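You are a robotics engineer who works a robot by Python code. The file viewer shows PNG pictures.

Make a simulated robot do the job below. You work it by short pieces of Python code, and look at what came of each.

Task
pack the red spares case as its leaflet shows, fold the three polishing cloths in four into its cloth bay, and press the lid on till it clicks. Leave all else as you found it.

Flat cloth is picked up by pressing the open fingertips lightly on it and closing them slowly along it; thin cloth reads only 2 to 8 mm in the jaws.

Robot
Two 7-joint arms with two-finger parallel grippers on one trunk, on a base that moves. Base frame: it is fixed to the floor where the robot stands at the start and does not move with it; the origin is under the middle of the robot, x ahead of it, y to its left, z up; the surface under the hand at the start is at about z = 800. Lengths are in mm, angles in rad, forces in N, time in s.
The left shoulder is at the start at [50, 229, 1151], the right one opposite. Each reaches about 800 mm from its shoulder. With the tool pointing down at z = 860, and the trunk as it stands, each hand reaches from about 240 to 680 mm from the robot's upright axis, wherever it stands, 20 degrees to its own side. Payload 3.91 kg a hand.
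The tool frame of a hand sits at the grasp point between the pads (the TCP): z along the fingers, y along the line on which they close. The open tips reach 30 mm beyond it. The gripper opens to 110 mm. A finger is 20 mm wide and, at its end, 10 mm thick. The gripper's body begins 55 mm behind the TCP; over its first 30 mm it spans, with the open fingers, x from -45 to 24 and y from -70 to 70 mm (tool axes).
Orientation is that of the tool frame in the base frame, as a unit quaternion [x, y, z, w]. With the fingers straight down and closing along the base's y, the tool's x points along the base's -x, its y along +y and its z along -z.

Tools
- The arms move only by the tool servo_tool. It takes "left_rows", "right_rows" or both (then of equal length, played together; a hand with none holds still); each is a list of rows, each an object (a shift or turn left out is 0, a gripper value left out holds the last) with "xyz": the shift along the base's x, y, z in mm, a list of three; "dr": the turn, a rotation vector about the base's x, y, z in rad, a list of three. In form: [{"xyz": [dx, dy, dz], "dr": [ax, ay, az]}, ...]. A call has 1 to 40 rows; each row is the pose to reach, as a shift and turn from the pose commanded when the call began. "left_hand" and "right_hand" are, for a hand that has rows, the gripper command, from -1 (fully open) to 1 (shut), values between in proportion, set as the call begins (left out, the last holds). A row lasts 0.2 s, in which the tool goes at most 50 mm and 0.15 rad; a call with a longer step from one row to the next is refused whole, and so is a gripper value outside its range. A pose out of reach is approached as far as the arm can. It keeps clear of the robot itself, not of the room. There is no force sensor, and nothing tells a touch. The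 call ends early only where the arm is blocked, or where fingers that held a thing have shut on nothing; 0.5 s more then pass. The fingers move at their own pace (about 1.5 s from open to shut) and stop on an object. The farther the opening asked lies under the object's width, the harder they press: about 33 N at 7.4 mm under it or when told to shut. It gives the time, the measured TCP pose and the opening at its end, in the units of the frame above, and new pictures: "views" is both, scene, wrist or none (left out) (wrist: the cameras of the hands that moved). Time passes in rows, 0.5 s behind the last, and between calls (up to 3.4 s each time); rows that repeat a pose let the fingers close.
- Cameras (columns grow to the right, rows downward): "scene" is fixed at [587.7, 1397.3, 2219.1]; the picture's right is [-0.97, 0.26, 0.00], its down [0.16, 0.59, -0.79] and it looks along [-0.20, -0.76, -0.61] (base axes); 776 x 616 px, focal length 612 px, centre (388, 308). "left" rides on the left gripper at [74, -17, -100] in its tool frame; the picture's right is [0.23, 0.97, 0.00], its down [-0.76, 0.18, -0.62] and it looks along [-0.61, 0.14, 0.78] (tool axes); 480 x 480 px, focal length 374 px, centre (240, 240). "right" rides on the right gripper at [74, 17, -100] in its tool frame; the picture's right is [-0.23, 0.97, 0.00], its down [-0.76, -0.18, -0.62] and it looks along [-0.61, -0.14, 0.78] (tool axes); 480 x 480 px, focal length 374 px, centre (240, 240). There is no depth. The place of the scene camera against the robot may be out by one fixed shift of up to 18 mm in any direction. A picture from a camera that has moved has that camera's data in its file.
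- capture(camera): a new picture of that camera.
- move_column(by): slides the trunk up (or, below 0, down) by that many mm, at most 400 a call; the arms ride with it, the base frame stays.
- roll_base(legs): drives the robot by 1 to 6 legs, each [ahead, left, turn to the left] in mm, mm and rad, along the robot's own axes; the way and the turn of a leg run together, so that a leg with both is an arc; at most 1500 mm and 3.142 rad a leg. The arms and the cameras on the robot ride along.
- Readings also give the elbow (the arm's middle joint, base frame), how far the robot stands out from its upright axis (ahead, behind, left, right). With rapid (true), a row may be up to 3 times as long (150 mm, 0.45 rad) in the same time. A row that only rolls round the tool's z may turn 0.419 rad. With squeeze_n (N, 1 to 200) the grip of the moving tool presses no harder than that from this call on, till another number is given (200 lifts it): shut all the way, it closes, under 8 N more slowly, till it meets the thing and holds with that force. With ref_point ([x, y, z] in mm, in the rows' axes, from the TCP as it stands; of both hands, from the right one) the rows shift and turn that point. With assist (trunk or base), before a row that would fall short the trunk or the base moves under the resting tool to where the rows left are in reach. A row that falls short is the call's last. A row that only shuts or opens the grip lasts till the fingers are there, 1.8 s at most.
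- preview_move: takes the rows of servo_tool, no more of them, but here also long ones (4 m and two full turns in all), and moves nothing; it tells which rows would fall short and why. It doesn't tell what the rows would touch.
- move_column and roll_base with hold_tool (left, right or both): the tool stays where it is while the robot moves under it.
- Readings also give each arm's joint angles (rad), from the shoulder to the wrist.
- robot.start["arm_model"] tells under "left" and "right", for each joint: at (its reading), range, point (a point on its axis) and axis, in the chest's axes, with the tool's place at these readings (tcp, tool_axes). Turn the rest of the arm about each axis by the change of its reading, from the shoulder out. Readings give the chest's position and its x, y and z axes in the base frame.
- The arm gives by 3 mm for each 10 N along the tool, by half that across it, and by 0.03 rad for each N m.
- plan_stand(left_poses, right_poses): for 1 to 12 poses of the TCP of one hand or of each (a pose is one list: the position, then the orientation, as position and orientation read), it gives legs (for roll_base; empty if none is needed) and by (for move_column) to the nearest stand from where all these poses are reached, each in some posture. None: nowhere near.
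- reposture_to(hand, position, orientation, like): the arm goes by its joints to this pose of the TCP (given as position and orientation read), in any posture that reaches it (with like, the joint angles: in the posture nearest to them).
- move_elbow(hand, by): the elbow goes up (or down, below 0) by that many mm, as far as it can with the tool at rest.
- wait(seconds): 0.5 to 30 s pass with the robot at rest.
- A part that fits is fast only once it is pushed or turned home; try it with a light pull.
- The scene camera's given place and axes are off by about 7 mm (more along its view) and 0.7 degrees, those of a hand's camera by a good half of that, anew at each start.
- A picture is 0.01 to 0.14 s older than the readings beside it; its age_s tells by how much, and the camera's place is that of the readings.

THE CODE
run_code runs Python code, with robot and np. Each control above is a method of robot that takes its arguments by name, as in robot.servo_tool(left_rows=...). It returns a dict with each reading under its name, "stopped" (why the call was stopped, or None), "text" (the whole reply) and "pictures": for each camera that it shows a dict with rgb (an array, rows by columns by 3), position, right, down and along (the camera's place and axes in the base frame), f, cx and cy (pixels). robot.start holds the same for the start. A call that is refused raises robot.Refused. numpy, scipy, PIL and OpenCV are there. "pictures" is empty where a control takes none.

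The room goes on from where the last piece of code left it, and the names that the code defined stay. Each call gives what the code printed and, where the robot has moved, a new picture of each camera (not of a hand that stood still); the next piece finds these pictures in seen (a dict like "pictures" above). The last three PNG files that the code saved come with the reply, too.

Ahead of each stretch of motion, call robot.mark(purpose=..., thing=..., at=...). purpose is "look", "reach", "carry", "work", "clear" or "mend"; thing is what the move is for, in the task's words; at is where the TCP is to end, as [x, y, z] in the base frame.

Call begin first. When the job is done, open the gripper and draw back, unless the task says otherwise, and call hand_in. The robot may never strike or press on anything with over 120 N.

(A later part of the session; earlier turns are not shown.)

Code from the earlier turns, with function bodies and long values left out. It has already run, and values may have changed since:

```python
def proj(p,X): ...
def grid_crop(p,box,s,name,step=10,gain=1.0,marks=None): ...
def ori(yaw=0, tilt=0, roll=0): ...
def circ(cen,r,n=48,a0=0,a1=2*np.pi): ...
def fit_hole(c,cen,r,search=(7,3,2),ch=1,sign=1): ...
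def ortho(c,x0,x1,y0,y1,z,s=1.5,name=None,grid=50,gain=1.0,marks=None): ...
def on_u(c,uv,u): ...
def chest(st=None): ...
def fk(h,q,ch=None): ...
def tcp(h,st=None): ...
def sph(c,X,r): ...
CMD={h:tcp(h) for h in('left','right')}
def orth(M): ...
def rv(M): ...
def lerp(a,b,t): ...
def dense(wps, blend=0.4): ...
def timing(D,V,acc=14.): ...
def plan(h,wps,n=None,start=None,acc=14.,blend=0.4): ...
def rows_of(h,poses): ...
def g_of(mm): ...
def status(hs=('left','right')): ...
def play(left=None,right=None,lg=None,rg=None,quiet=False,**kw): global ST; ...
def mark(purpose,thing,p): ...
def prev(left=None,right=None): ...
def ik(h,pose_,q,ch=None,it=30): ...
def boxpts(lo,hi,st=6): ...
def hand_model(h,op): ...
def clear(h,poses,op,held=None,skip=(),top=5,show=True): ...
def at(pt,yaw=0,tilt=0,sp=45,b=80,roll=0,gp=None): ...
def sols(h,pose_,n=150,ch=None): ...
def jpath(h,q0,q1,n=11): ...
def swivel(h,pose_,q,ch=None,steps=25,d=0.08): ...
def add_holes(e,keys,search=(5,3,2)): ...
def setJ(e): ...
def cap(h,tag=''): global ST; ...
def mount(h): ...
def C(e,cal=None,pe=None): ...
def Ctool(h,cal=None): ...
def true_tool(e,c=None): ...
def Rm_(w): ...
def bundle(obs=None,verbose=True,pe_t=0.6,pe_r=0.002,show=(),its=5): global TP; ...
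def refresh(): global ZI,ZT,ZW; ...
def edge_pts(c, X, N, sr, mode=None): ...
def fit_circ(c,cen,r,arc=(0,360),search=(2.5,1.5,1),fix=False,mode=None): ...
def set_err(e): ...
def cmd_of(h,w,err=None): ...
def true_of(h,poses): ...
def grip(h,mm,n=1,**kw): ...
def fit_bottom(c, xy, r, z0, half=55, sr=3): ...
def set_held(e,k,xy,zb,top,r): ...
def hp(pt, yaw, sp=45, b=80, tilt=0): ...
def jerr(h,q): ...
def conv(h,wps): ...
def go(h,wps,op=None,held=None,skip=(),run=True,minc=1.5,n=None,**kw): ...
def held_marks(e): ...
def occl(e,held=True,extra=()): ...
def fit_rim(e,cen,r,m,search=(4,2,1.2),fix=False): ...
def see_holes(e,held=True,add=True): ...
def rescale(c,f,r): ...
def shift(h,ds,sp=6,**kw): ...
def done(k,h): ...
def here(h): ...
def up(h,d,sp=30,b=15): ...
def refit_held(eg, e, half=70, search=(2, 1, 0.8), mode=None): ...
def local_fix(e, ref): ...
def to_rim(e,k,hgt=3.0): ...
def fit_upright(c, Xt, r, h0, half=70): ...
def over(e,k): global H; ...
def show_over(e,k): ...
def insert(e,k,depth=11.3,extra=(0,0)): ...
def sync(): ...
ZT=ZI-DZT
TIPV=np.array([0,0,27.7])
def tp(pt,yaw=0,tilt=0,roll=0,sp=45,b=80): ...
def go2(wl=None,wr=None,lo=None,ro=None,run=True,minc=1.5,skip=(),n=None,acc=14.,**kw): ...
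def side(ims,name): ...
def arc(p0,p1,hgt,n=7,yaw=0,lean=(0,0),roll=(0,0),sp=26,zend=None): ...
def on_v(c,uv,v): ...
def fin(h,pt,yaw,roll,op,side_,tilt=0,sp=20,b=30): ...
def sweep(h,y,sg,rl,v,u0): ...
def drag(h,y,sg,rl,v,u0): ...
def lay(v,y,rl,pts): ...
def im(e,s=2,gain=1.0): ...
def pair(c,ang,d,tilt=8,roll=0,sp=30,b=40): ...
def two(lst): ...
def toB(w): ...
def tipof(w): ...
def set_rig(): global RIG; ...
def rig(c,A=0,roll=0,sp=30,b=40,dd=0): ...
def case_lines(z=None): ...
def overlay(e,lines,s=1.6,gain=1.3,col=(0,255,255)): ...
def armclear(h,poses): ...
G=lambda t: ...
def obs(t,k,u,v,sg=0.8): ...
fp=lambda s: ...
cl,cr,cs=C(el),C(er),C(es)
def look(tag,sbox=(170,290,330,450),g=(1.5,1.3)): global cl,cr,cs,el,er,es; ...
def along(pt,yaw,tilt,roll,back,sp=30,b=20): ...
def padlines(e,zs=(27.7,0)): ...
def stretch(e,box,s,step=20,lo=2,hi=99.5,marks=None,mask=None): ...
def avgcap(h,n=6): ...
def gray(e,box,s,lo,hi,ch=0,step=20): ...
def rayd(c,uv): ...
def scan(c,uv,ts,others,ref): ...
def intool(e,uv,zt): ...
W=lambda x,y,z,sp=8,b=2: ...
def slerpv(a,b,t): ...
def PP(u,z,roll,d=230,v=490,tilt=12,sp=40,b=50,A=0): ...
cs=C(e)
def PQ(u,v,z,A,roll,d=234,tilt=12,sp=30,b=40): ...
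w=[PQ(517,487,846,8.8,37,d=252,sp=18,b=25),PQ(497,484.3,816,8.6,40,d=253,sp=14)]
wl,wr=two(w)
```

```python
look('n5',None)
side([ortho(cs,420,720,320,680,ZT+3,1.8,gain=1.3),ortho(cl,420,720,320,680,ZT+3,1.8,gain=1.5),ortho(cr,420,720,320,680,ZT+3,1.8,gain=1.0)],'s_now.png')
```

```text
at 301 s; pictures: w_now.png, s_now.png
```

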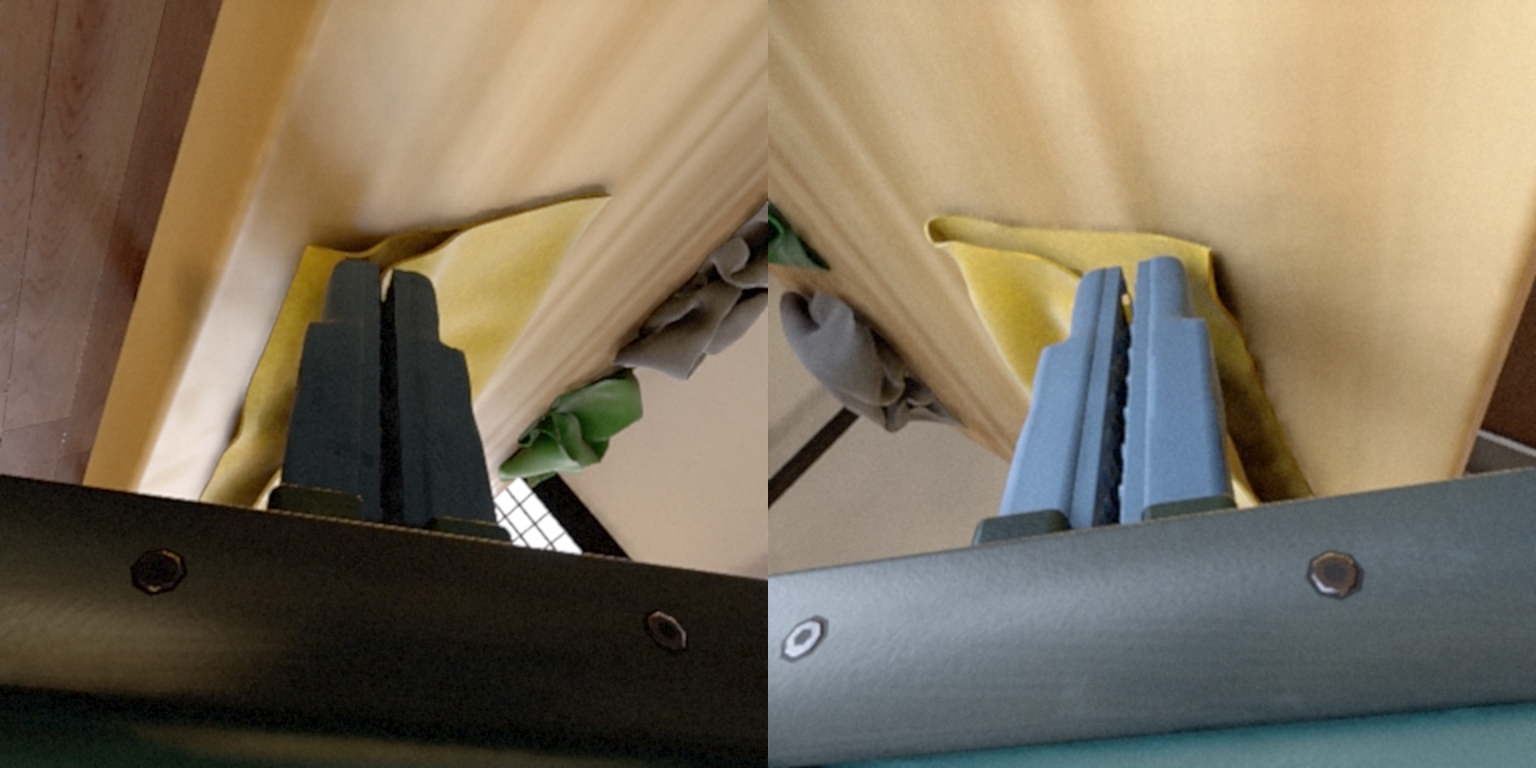

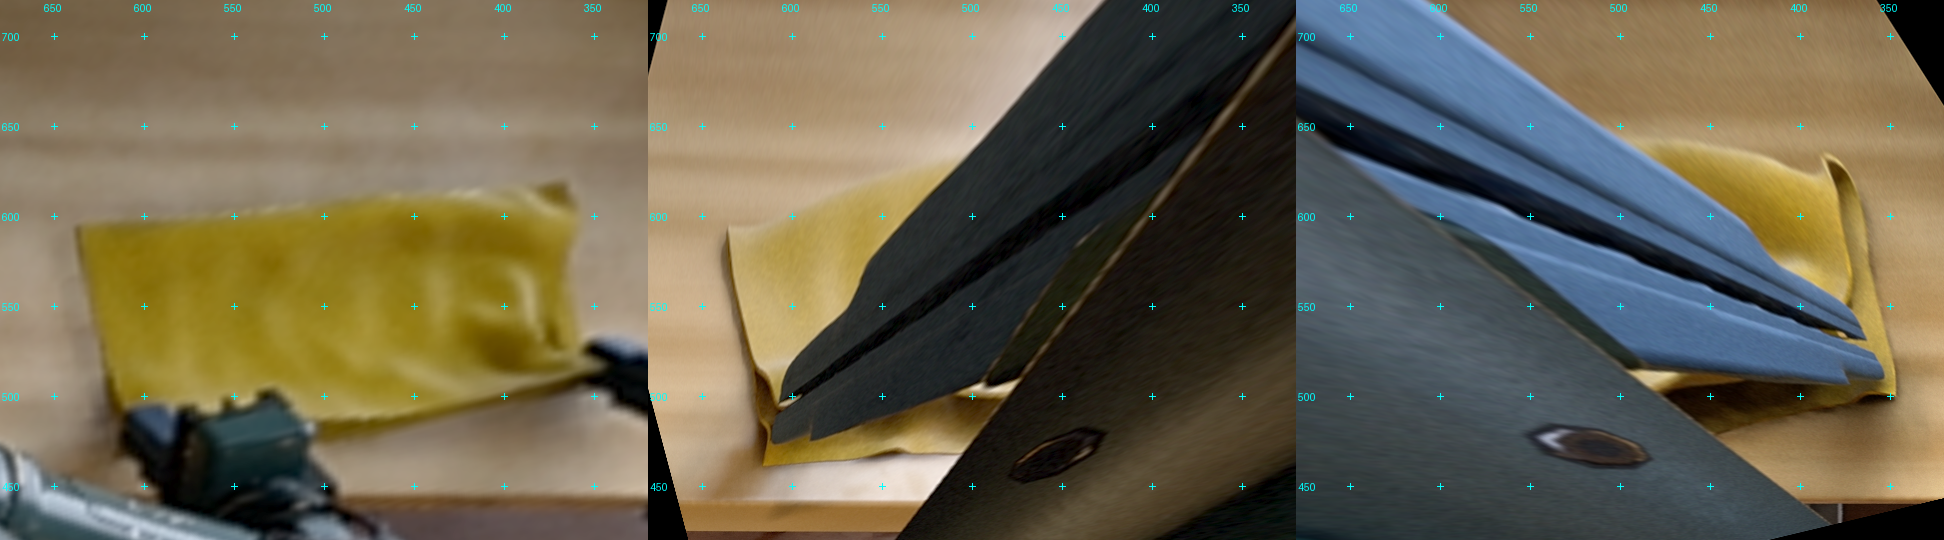

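```python
A1=8.6
def back(h,d,sp=20,b=15):
    p,Q=here(h); return (p-Q[:,2]*d,Q,sp,b)
cA=np.array([543,490,ZT+70.])
la,ra=pair(cA,90+A1,112,8,0,45,40)
wl=[back('left',22),tp([478,590,ZT+70],-60,10,18,45,60),la]
wr=[back('right',22),tp([560,400,ZT+90],135,10,-15,45,60),ra]
pa=go2(wl,wr,lo=42,ro=42,run=False)
for h in pa: armclear(h,pa[h])
la2,ra2=pair([543,490,ZT+4],90+A1,112,8,0,45,40)
pa=go2(wl+[la2],wr+[ra2],lo=42,ro=42,run=False)
for h in pa: armclear(h,pa[h])
```

```text
left 17 rows; clear: finger-table 3@0, body-table 81@0, neck-table 99@0
right 17 rows; clear: finger-table 4@0, body-table 52@0, cam-table 75@0
hands apart 38
every row is in reach
left arm clear 160 @ 16 ik err 0.3 q end [ 1.04  0.22 -1.26  1.94  0.97 -1.92  1.67] elbow [438. 766. 999.]
right arm clear 105 @ 16 ik err 0.1 q end [ 1.69  0.07 -1.98  1.22  1.95 -1.33 -2.23] elbow [ 480.  257. 1180.]
left 18 rows; clear: finger-table 4@0, body-table 81@0, neck-table 100@0
right 18 rows; clear: finger-table 5@0, body-table 52@0, cam-table 75@0
hands apart 37
every row is in reach
left arm clear 136 @ 17 ik err 0.2 q end [ 0.95  0.24 -1.37  1.87  0.85 -1.77  1.63] elbow [421. 774. 974.]
right arm clear 108 @ 14 ik err 0.1 q end [ 1.57  0.03 -2.03  1.14  1.89 -1.24 -2.26] elbow [ 482.  268. 1141.]
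at 301 s; pictures: scene
```

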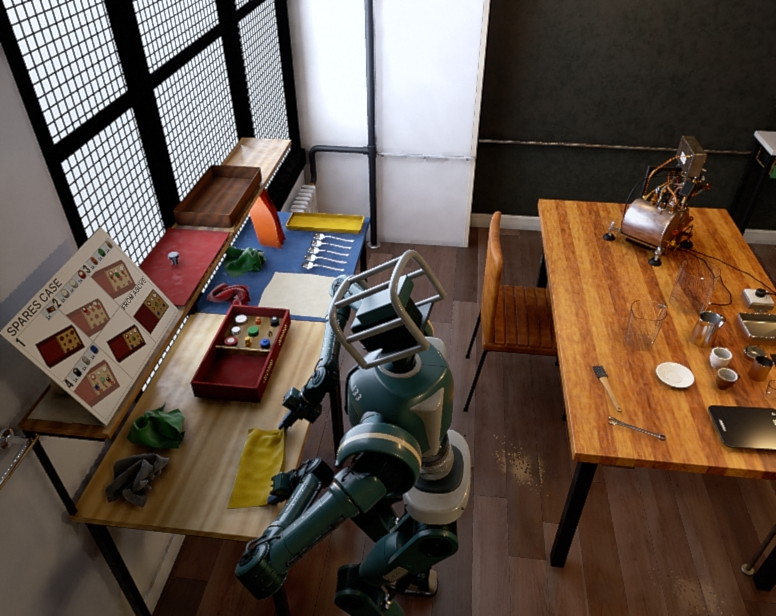

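```python
mark('clear','yellow polishing cloth: let go of the corners',[470,490,860])
play(left=[CMD['left']],right=[CMD['right']],lg=14,rg=14,quiet=True)
go2([back('left',32)],[back('right',32)],skip=['table'])
look('n6',None)
side([ortho(cs,420,720,320,680,ZT+3,1.8,gain=1.3),ortho(cl,420,720,320,680,ZT+3,1.8,gain=1.5),ortho(cr,420,720,320,680,ZT+3,1.8,gain=1.0)],'s_now.png')
```

```text
left 3 rows; clear: body-shelf 361@0, body-wF 366@0, body-wL 366@0
right 3 rows; clear: body-wF 124@0, body-wL 124@0, finger-wF 128@0
hands apart 176
left t 302.4 at [442.4 615.2 859.4] err [ 1.6  0.  -1.9] [-0.1 -0.2 -0.2] open 13.7 elbow [ 383.  916. 1040.] q [ 1.12  0.75 -1.92  2.51  0.13 -1.63  0.52]
right t 302.4 at [482.1 341.6 862.5] err [-0.6  0.4  0.4] [-0.   0.1  0.3] open 14.0 elbow [ 350.   11. 1103.] q [ 1.36  0.99 -2.04  2.45  0.22 -1.1   0.23]
at 302 s; pictures: scene, right, left, w_now.png, s_now.png
```

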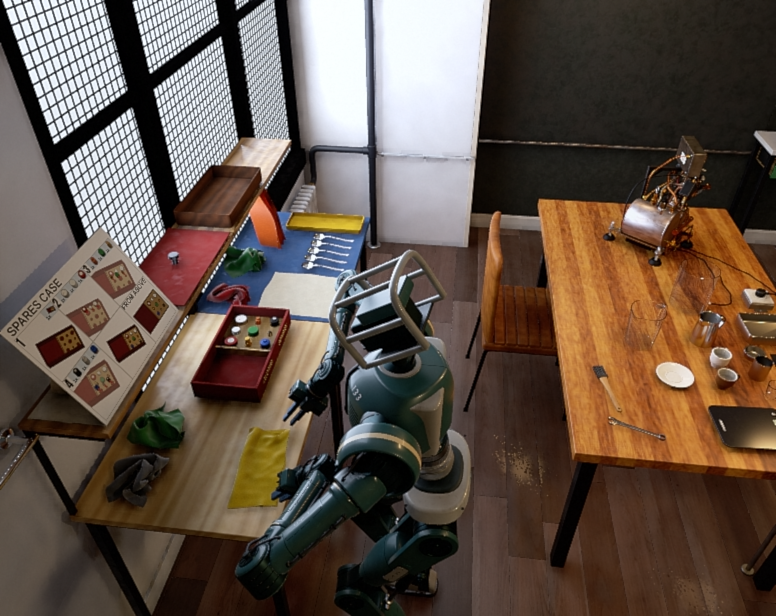

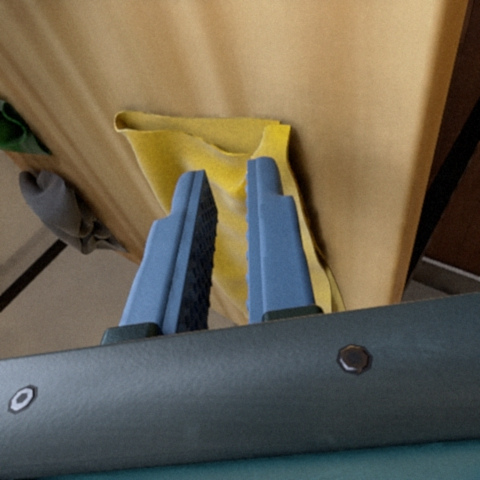

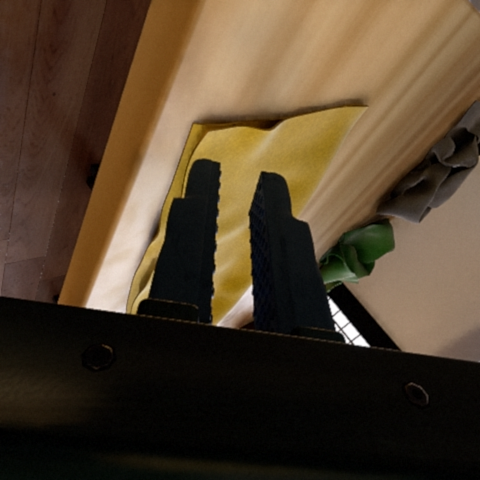

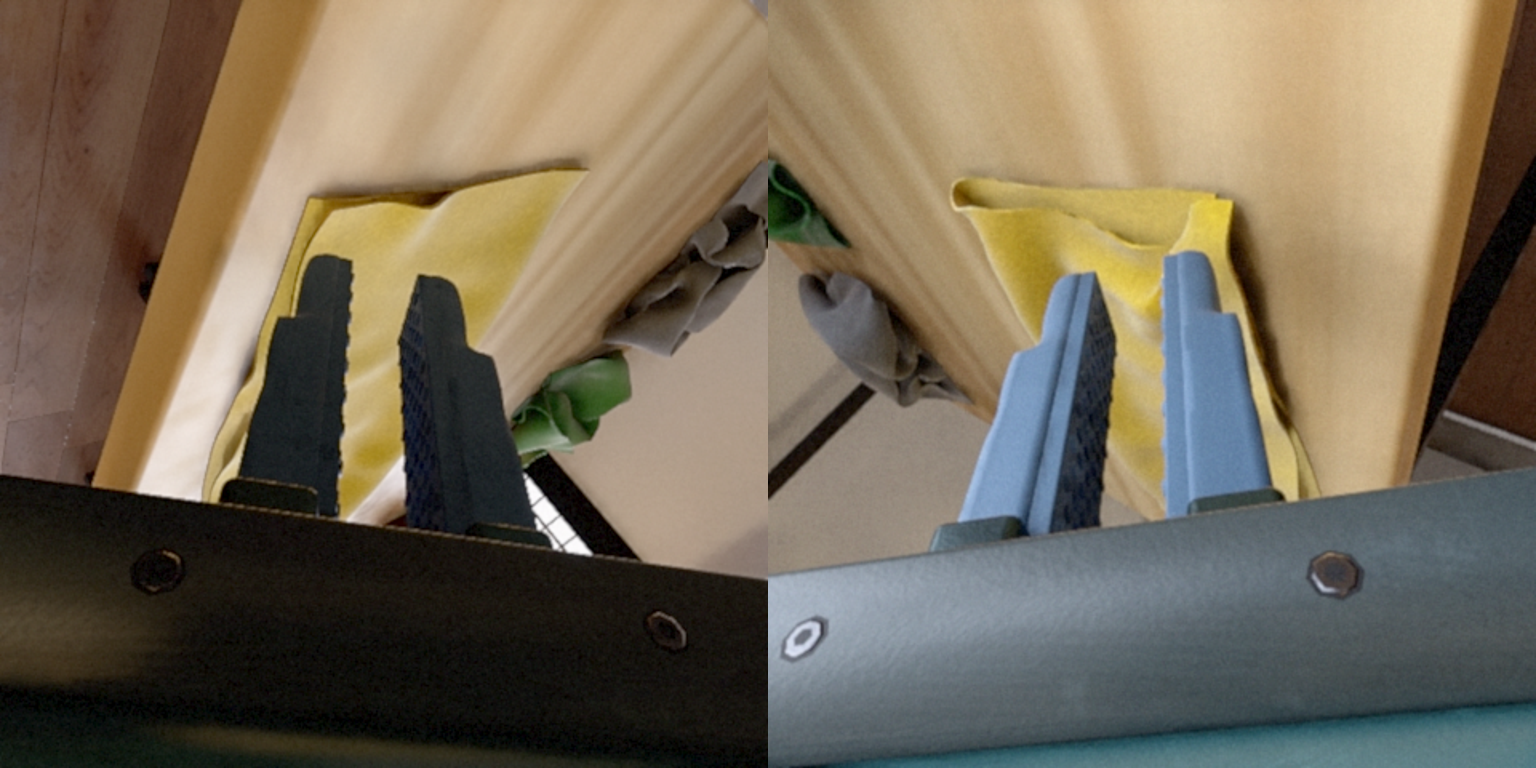

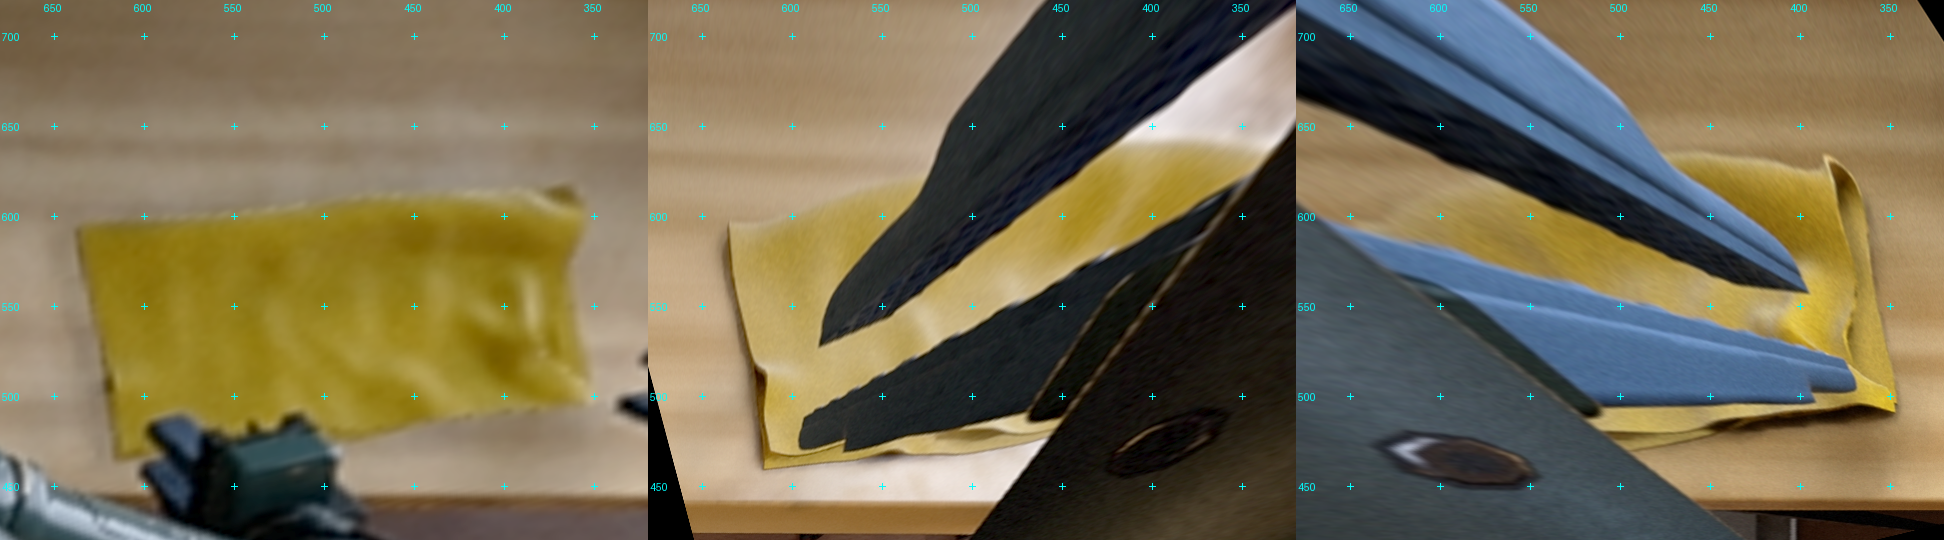

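```python
cA=np.array([540,491,ZT+55.])
la,ra=pair(cA,90+6.5,118,8,0,40,40)
wl=[tp([478,575,ZT+75],-52,10,16,45,60),la]
wr=[tp([565,405,ZT+85],138,10,-14,45,60),ra]
mark('reach','yellow polishing cloth: middle of the folded strip',[480,484,ZT+34])
go2(wl,wr,lo=42,ro=42)
look('n7',None)
side([ortho(cl,440,660,380,600,ZT+3,4,gain=1.5,grid=20),ortho(cr,440,660,380,600,ZT+3,4,gain=1.0,grid=20)],'s_now.png')
```

```text
left 17 rows; clear: finger-table 23@0, body-table 103@0, neck-table 122@0
right 17 rows; clear: finger-table 22@0, body-table 71@0, cam-table 95@0
hands apart 45
left t 306.3 at [480.5 485.6 882.2] err [ 0.9 -0.6 -2.1] [ 0.2  0.1 -0.1] open 41.8 elbow [ 449.  779. 1026.] q [ 1.14  0.26 -1.42  1.94  1.05 -1.77  1.71]
right t 306.3 at [605.1 495.2 885.8] err [-0.9  0.2  0.3] [ 0.1 -0.   0.1] open 42.1 elbow [ 481.  255. 1167.] q [ 1.65  0.08 -1.96  1.22  1.91 -1.32 -2.2 ]
at 306 s; pictures: scene, right, left, w_now.png, s_now.png
```

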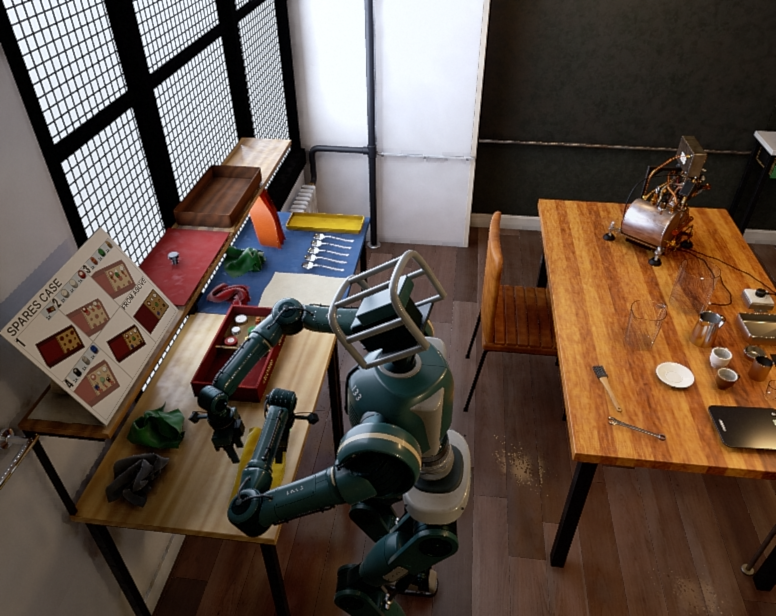

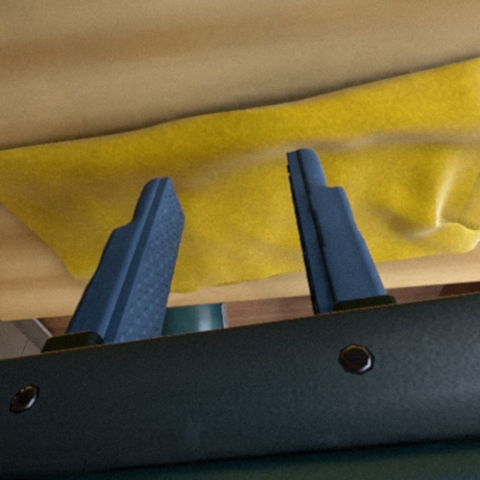

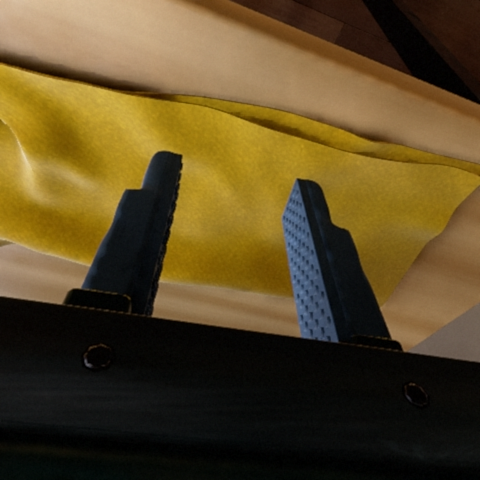

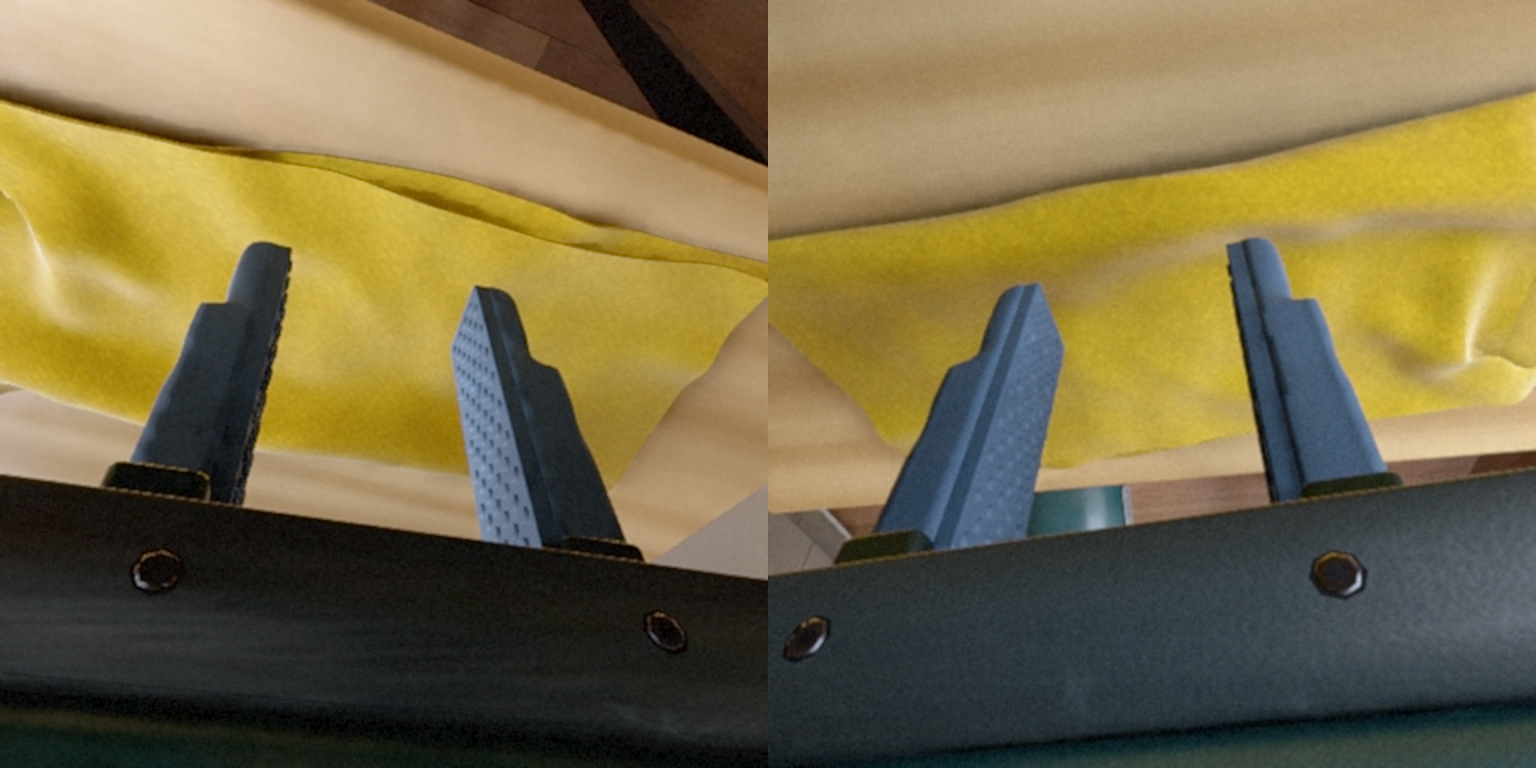

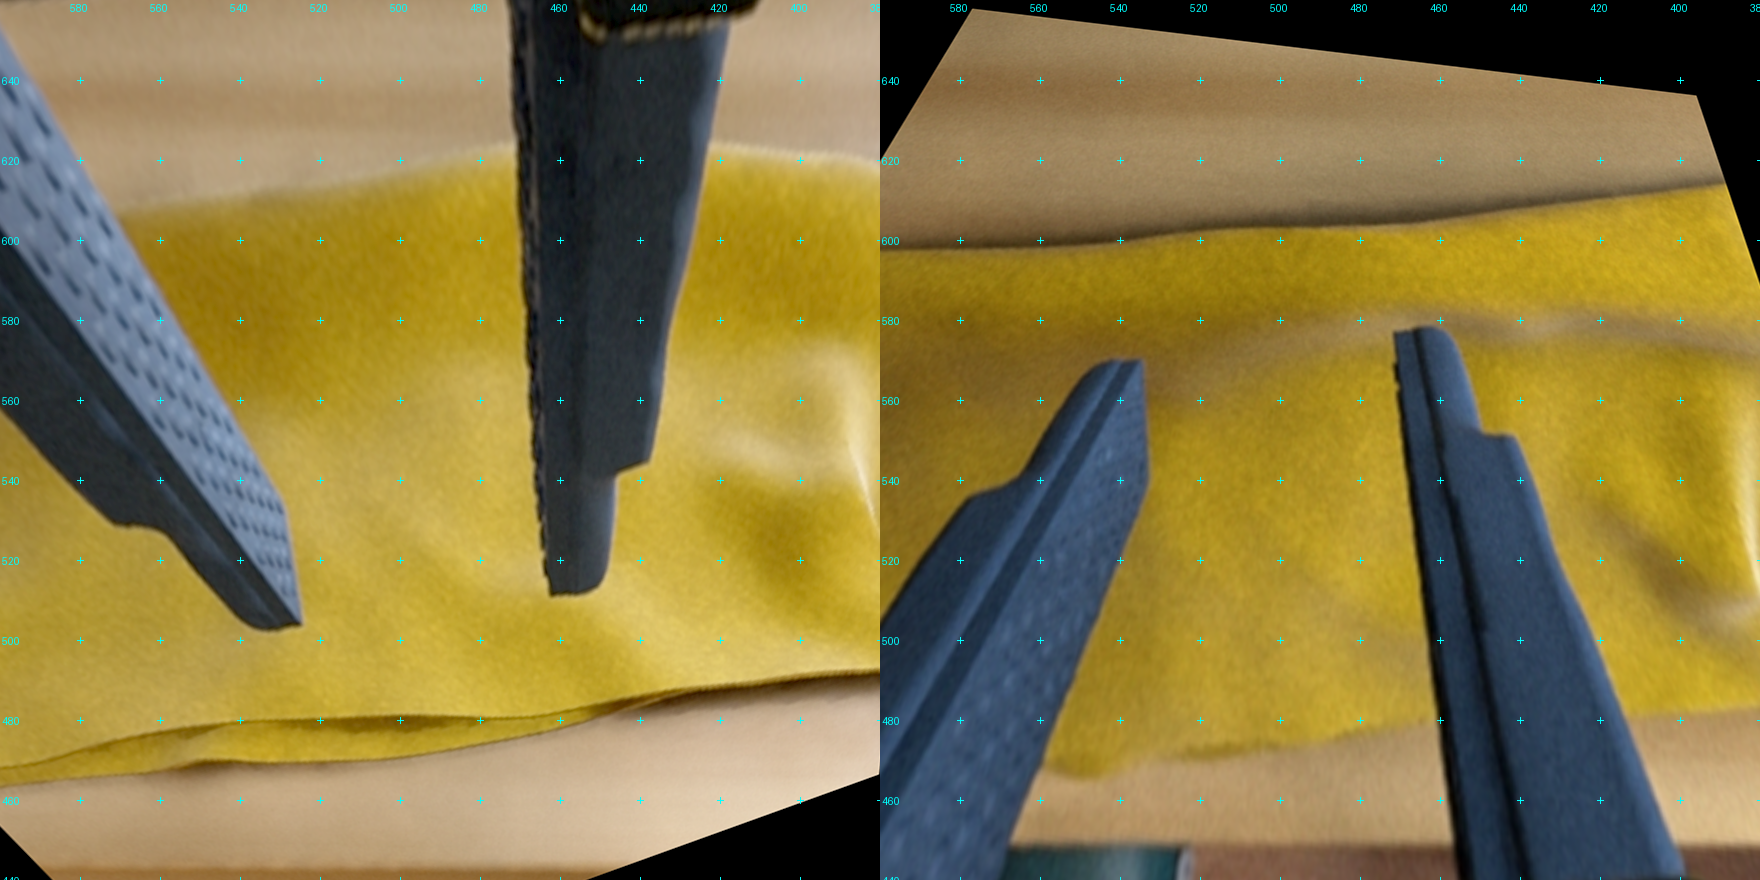

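```python
CMD['left']=tcp('left')
yl,yr=7.5,186
wl=[tp([486,483.3,ZT+16],yl,9,0,30,20)]
wr=[tp([592,498.5,ZT+18],yr,8,0,30,8),tp([592,498.5,ZT+3.8],yr,8,0,10,3)]
go2(wl,wr,skip=['table'])
mark('work','yellow polishing cloth: draw the top layer back a little',[603,499,ZT+34])
go2(None,[tp([599,499.3,ZT+3.8],yr,8,0,4,3)],skip=['table'])
look('n8',None)
side([ortho(cl,440,660,380,600,ZT+2,4,gain=1.5,grid=20),ortho(cr,440,660,380,600,ZT+3,4,gain=1.0,grid=20)],'s_now.png')
```

```text
left 4 rows; clear: body-wF 187@3, body-wL 187@3, body-floor 215@3
right 4 rows; clear: wrist-shelf 126@0, wrist-leaflet 150@0, neck-shelf 151@0
hands apart 42
left t 307.3 at [484.6 485.8 845.4] err [0.7 0.6 0.3] [ 0.1  0.  -0.1] open 41.8 elbow [ 441.  780. 1010.] q [ 1.09  0.27 -1.48  1.9   0.95 -1.7   1.7 ]
right t 307.3 at [599.  495.4 835.4] err [-0.6 -0.4  1.2] [ 0.1 -0.1  0. ] open 42.1 elbow [ 482.  259. 1136.] q [ 1.55  0.06 -1.99  1.19  1.84 -1.25 -2.18]
right 2 rows; clear: wrist-shelf 145@1, wrist-leaflet 172@1, body-wF 174@0
hands apart 46
right t 308.1 at [606.1 496.6 835.5] err [-0.6  0.   1.4] [0.2 0.  0. ] open 42.1 elbow [ 481.  263. 1133.] q [ 1.54  0.05 -1.98  1.14  1.84 -1.27 -2.21]
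at 308 s; pictures: scene, right, left, w_now.png, s_now.png
```

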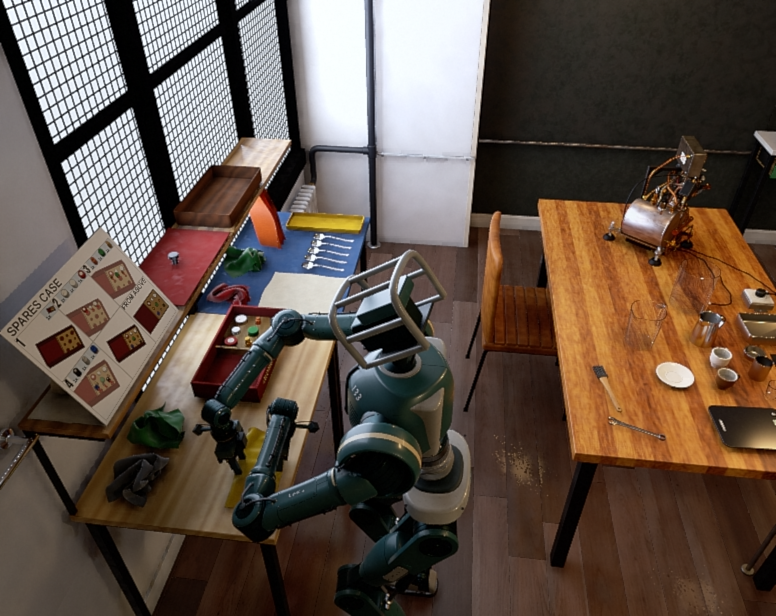

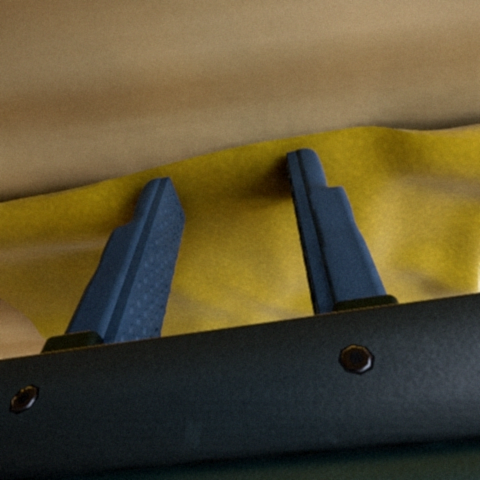

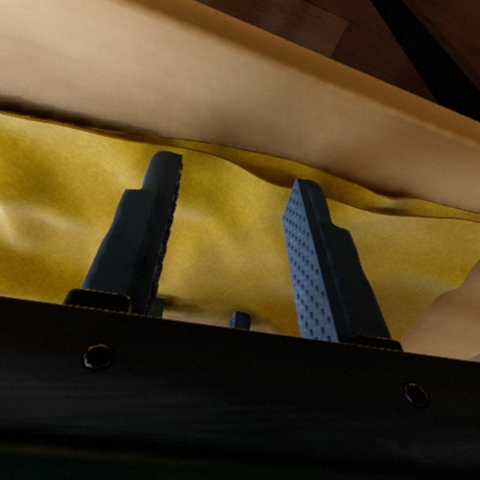

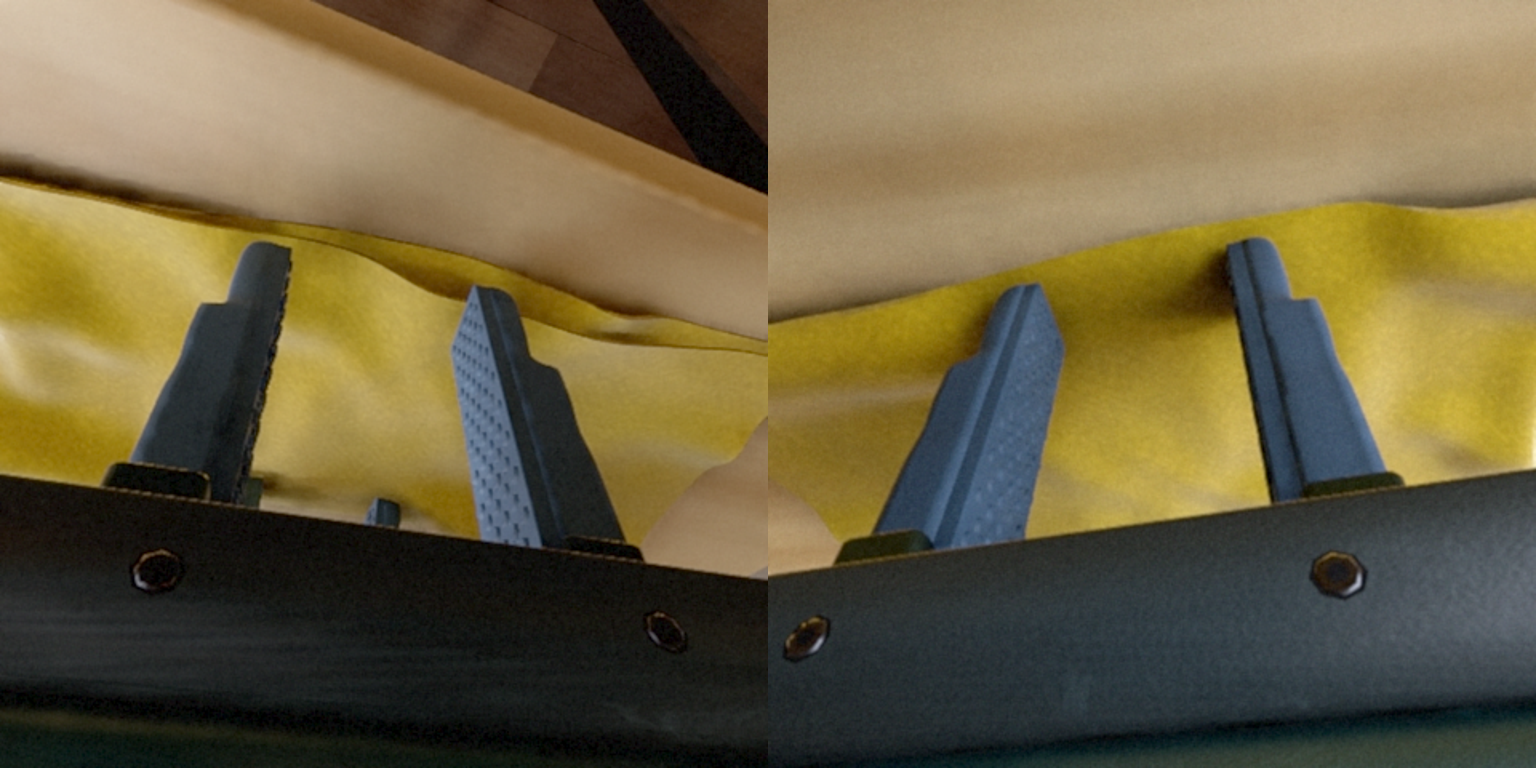

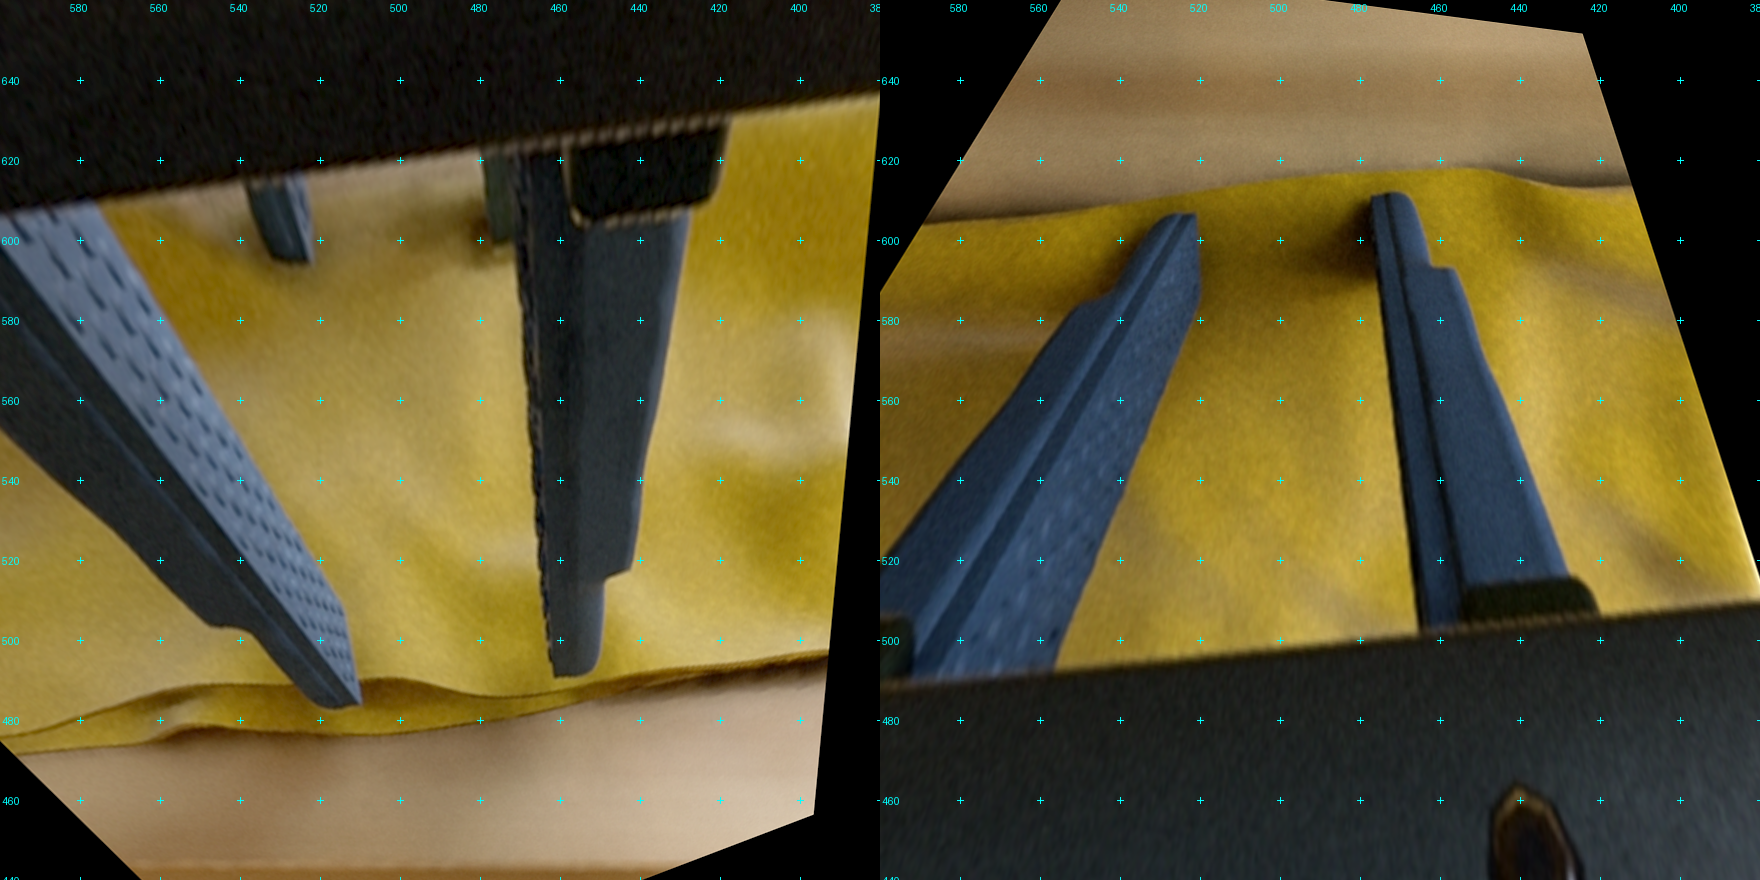

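```python
def corner_pose(pt,yaw,tilt,sp=15,b=5,roll=0):
    Q=ori(yaw,tilt,roll); return (np.array(pt,float)-Q@(np.array(TIPV,float)+[10,0,0]),Q,sp,b)
print(TIPV,ori(0,20,0)[:,0])
mark('reach','yellow polishing cloth: both free edges at the middle',[482,484,ZT+34])
go2([corner_pose([482.3,484,ZT+6.5],3,20)],None,lo=38,skip=['table'])
el=cap('left','n9'); cl=C(el)
def fing(h,op,z=None):
    p,Q=here(h); out=[]
    for s in(1,-1):
        X=np.array([[10,s*op/2,0],[-10,s*op/2,0],[-10,s*(op/2+6),0],[10,s*(op/2+6),0],[10,s*op/2,0]])+TIPV
        out.append(p+X@Q.T)
    return out
side([ortho(cl,460,530,440,530,ZT+1.5,9,gain=1.5,grid=10,marks=fing('left',38)),grid_crop(el,(120,90,380,270),3.5,None,20,gain=1.6,marks=[proj(cl,f) for f in fing('left',38)])],'s_now.png')
```

```text
[ 0.   0.  27.7] [-0.93969262  0.         -0.34202014]
left 6 rows; clear: body-wF 188@0, body-wL 188@0, body-floor 216@0
hands apart 52
left t 309.6 at [484.4 486.5 838.5] err [-0.1  0.1  0.8] [-0.2 -0.1 -0. ] open 37.8 elbow [ 442.  783. 1014.] q [ 1.11  0.27 -1.6   1.99  0.75 -1.68  1.75]
at 310 s; pictures: scene, left, s_now.png
```

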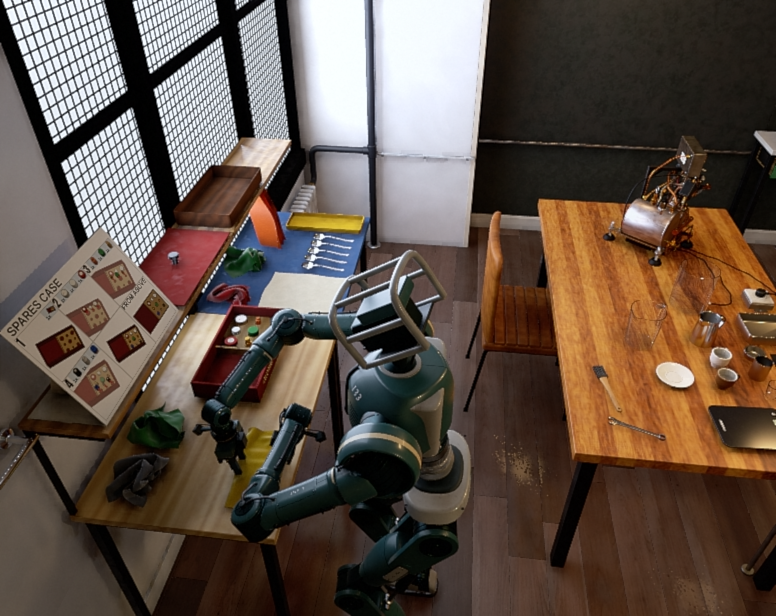

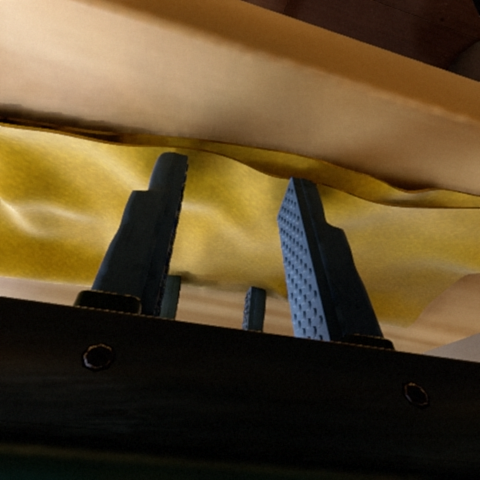

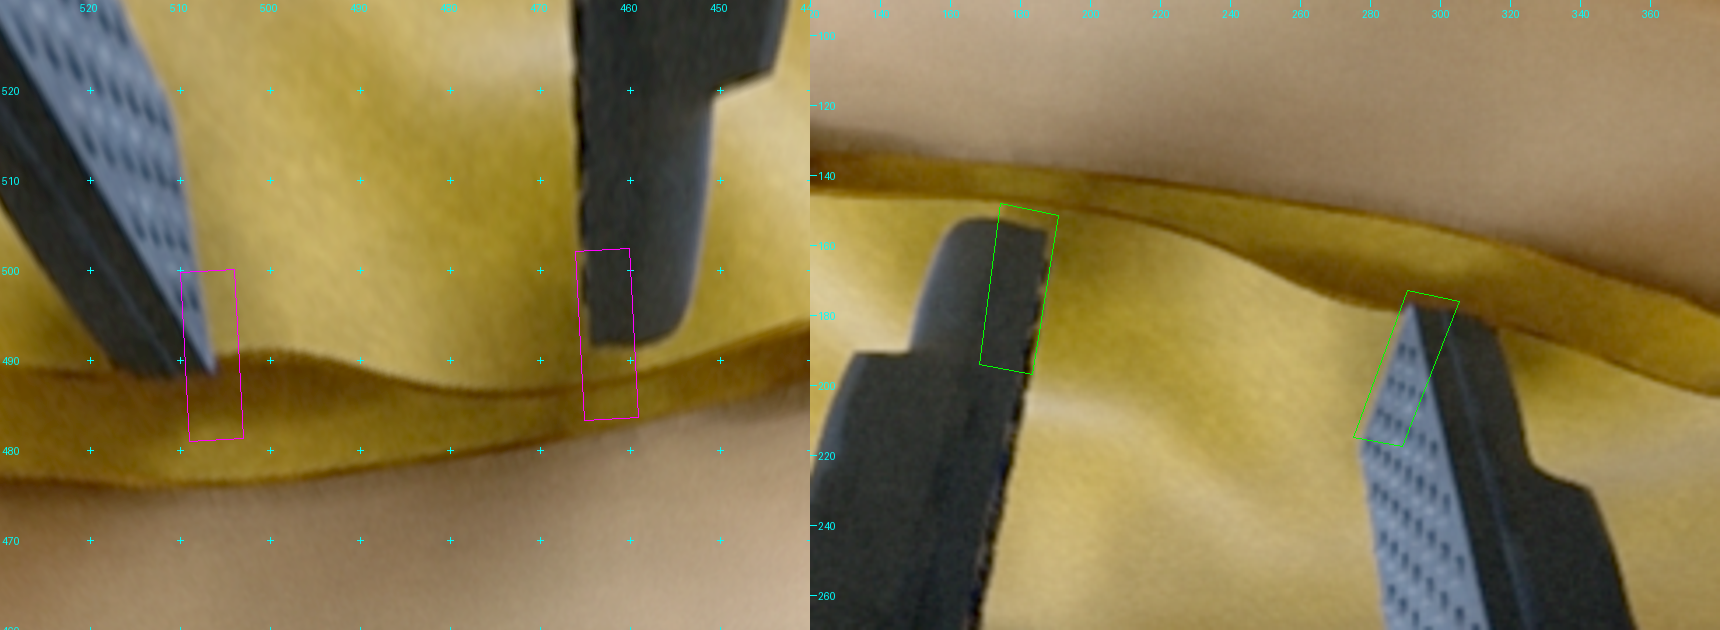

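```python
go2([corner_pose([480.5,484.3,ZT+0.3],3,20,sp=5)],[tp([599.5,499.6,ZT+3.0],yr,8,0,4,3)],skip=['table'])
el=cap('left','n10'); cl=C(el)
grid_crop(el,(120,90,380,270),4,'s_now.png',20,gain=1.6)
```

```text
left 2 rows; clear: body-wF 194@0, body-wL 194@0, body-floor 219@1
right 2 rows; clear: wrist-shelf 146@0, wrist-leaflet 173@0, body-wF 174@0
hands apart 59
left t 310.2 at [483.7 486.4 833.8] err [ 0.9 -0.3  2.3] [-0.2 -0.2  0.1] open 37.8 elbow [ 441.  782. 1011.] q [ 1.1   0.27 -1.61  1.98  0.74 -1.67  1.75]
right t 310.2 at [606.5 496.8 835.5] err [-0.7 -0.   2.2] [ 0.2  0.  -0.1] open 42.5 elbow [ 481.  267. 1137.] q [ 1.56  0.04 -2.01  1.14  1.87 -1.25 -2.22]
at 310 s; pictures: scene, left, s_now.png
```

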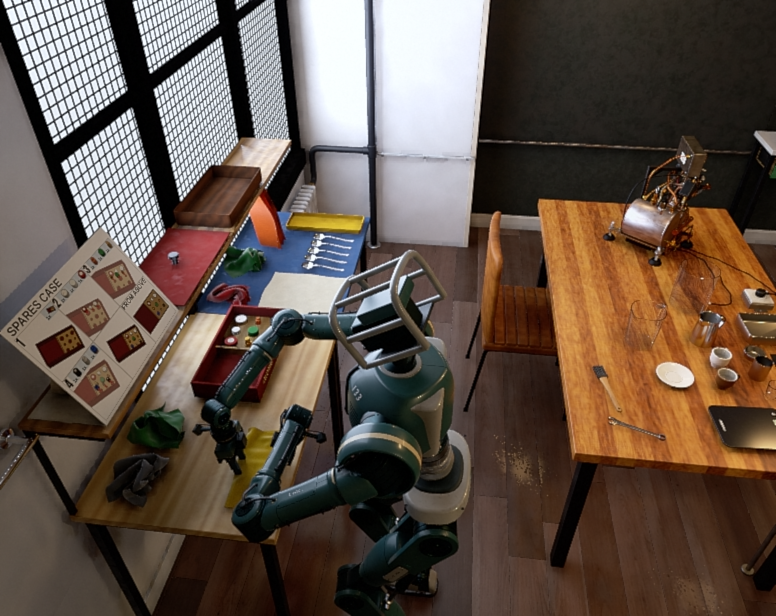

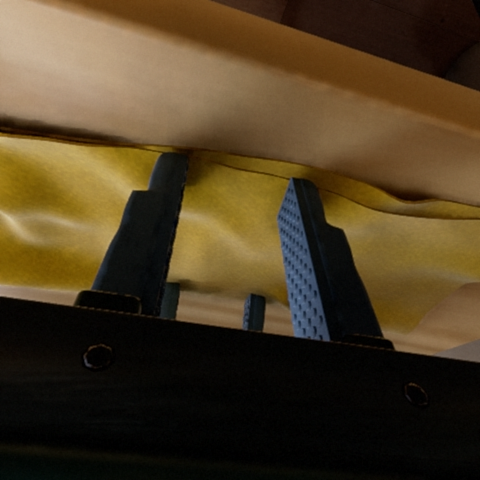

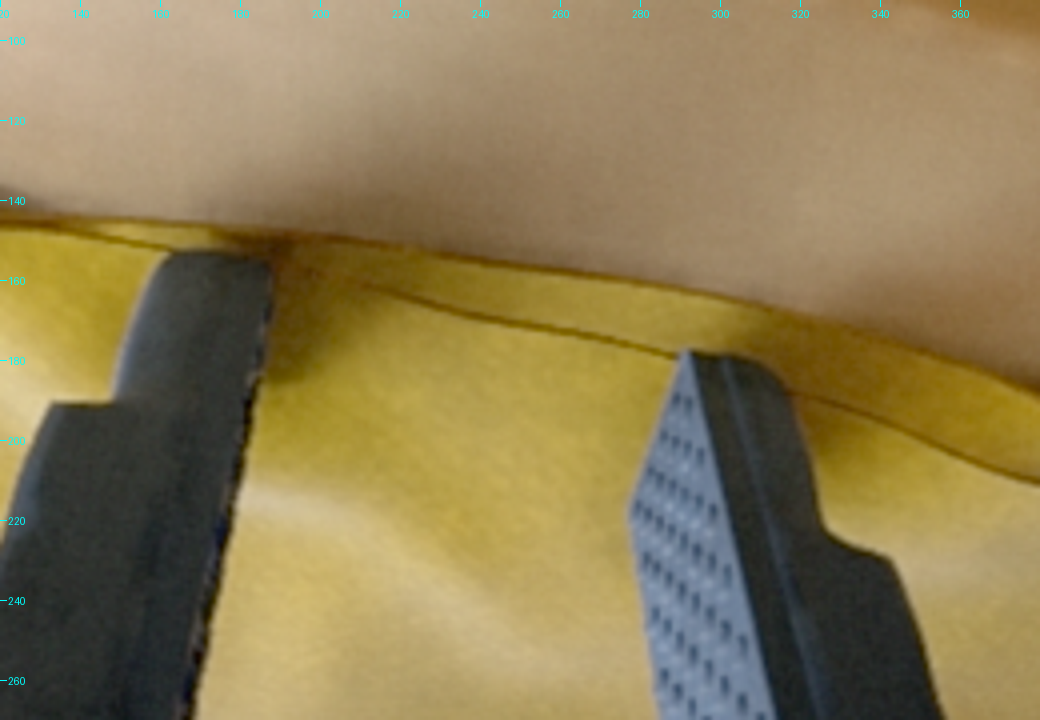

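```python
go2([corner_pose([480.3,484.3,ZT+5.2],4,23,sp=8,b=1.5),corner_pose([477.6,484.6,ZT+5.0],5.5,26,sp=8,b=1.5),corner_pose([477.3,484.6,ZT+0.0],5.5,26,sp=5)],None,skip=['table'])
el=cap('left','n11'); cl=C(el)
grid_crop(el,(120,90,380,270),4,'s_now.png',20,gain=1.6)
```

```text
left 6 rows; clear: body-wF 195@0, body-wL 195@0, body-floor 221@0
hands apart 63
left t 311.7 at [476.4 486.3 833.6] err [-0.1 -0.3  2.6] [ 0.1 -0.2  0. ] open 37.8 elbow [ 440.  773. 1006.] q [ 1.09  0.24 -1.66  2.02  0.61 -1.74  1.85]
at 312 s; pictures: scene, left, s_now.png
```

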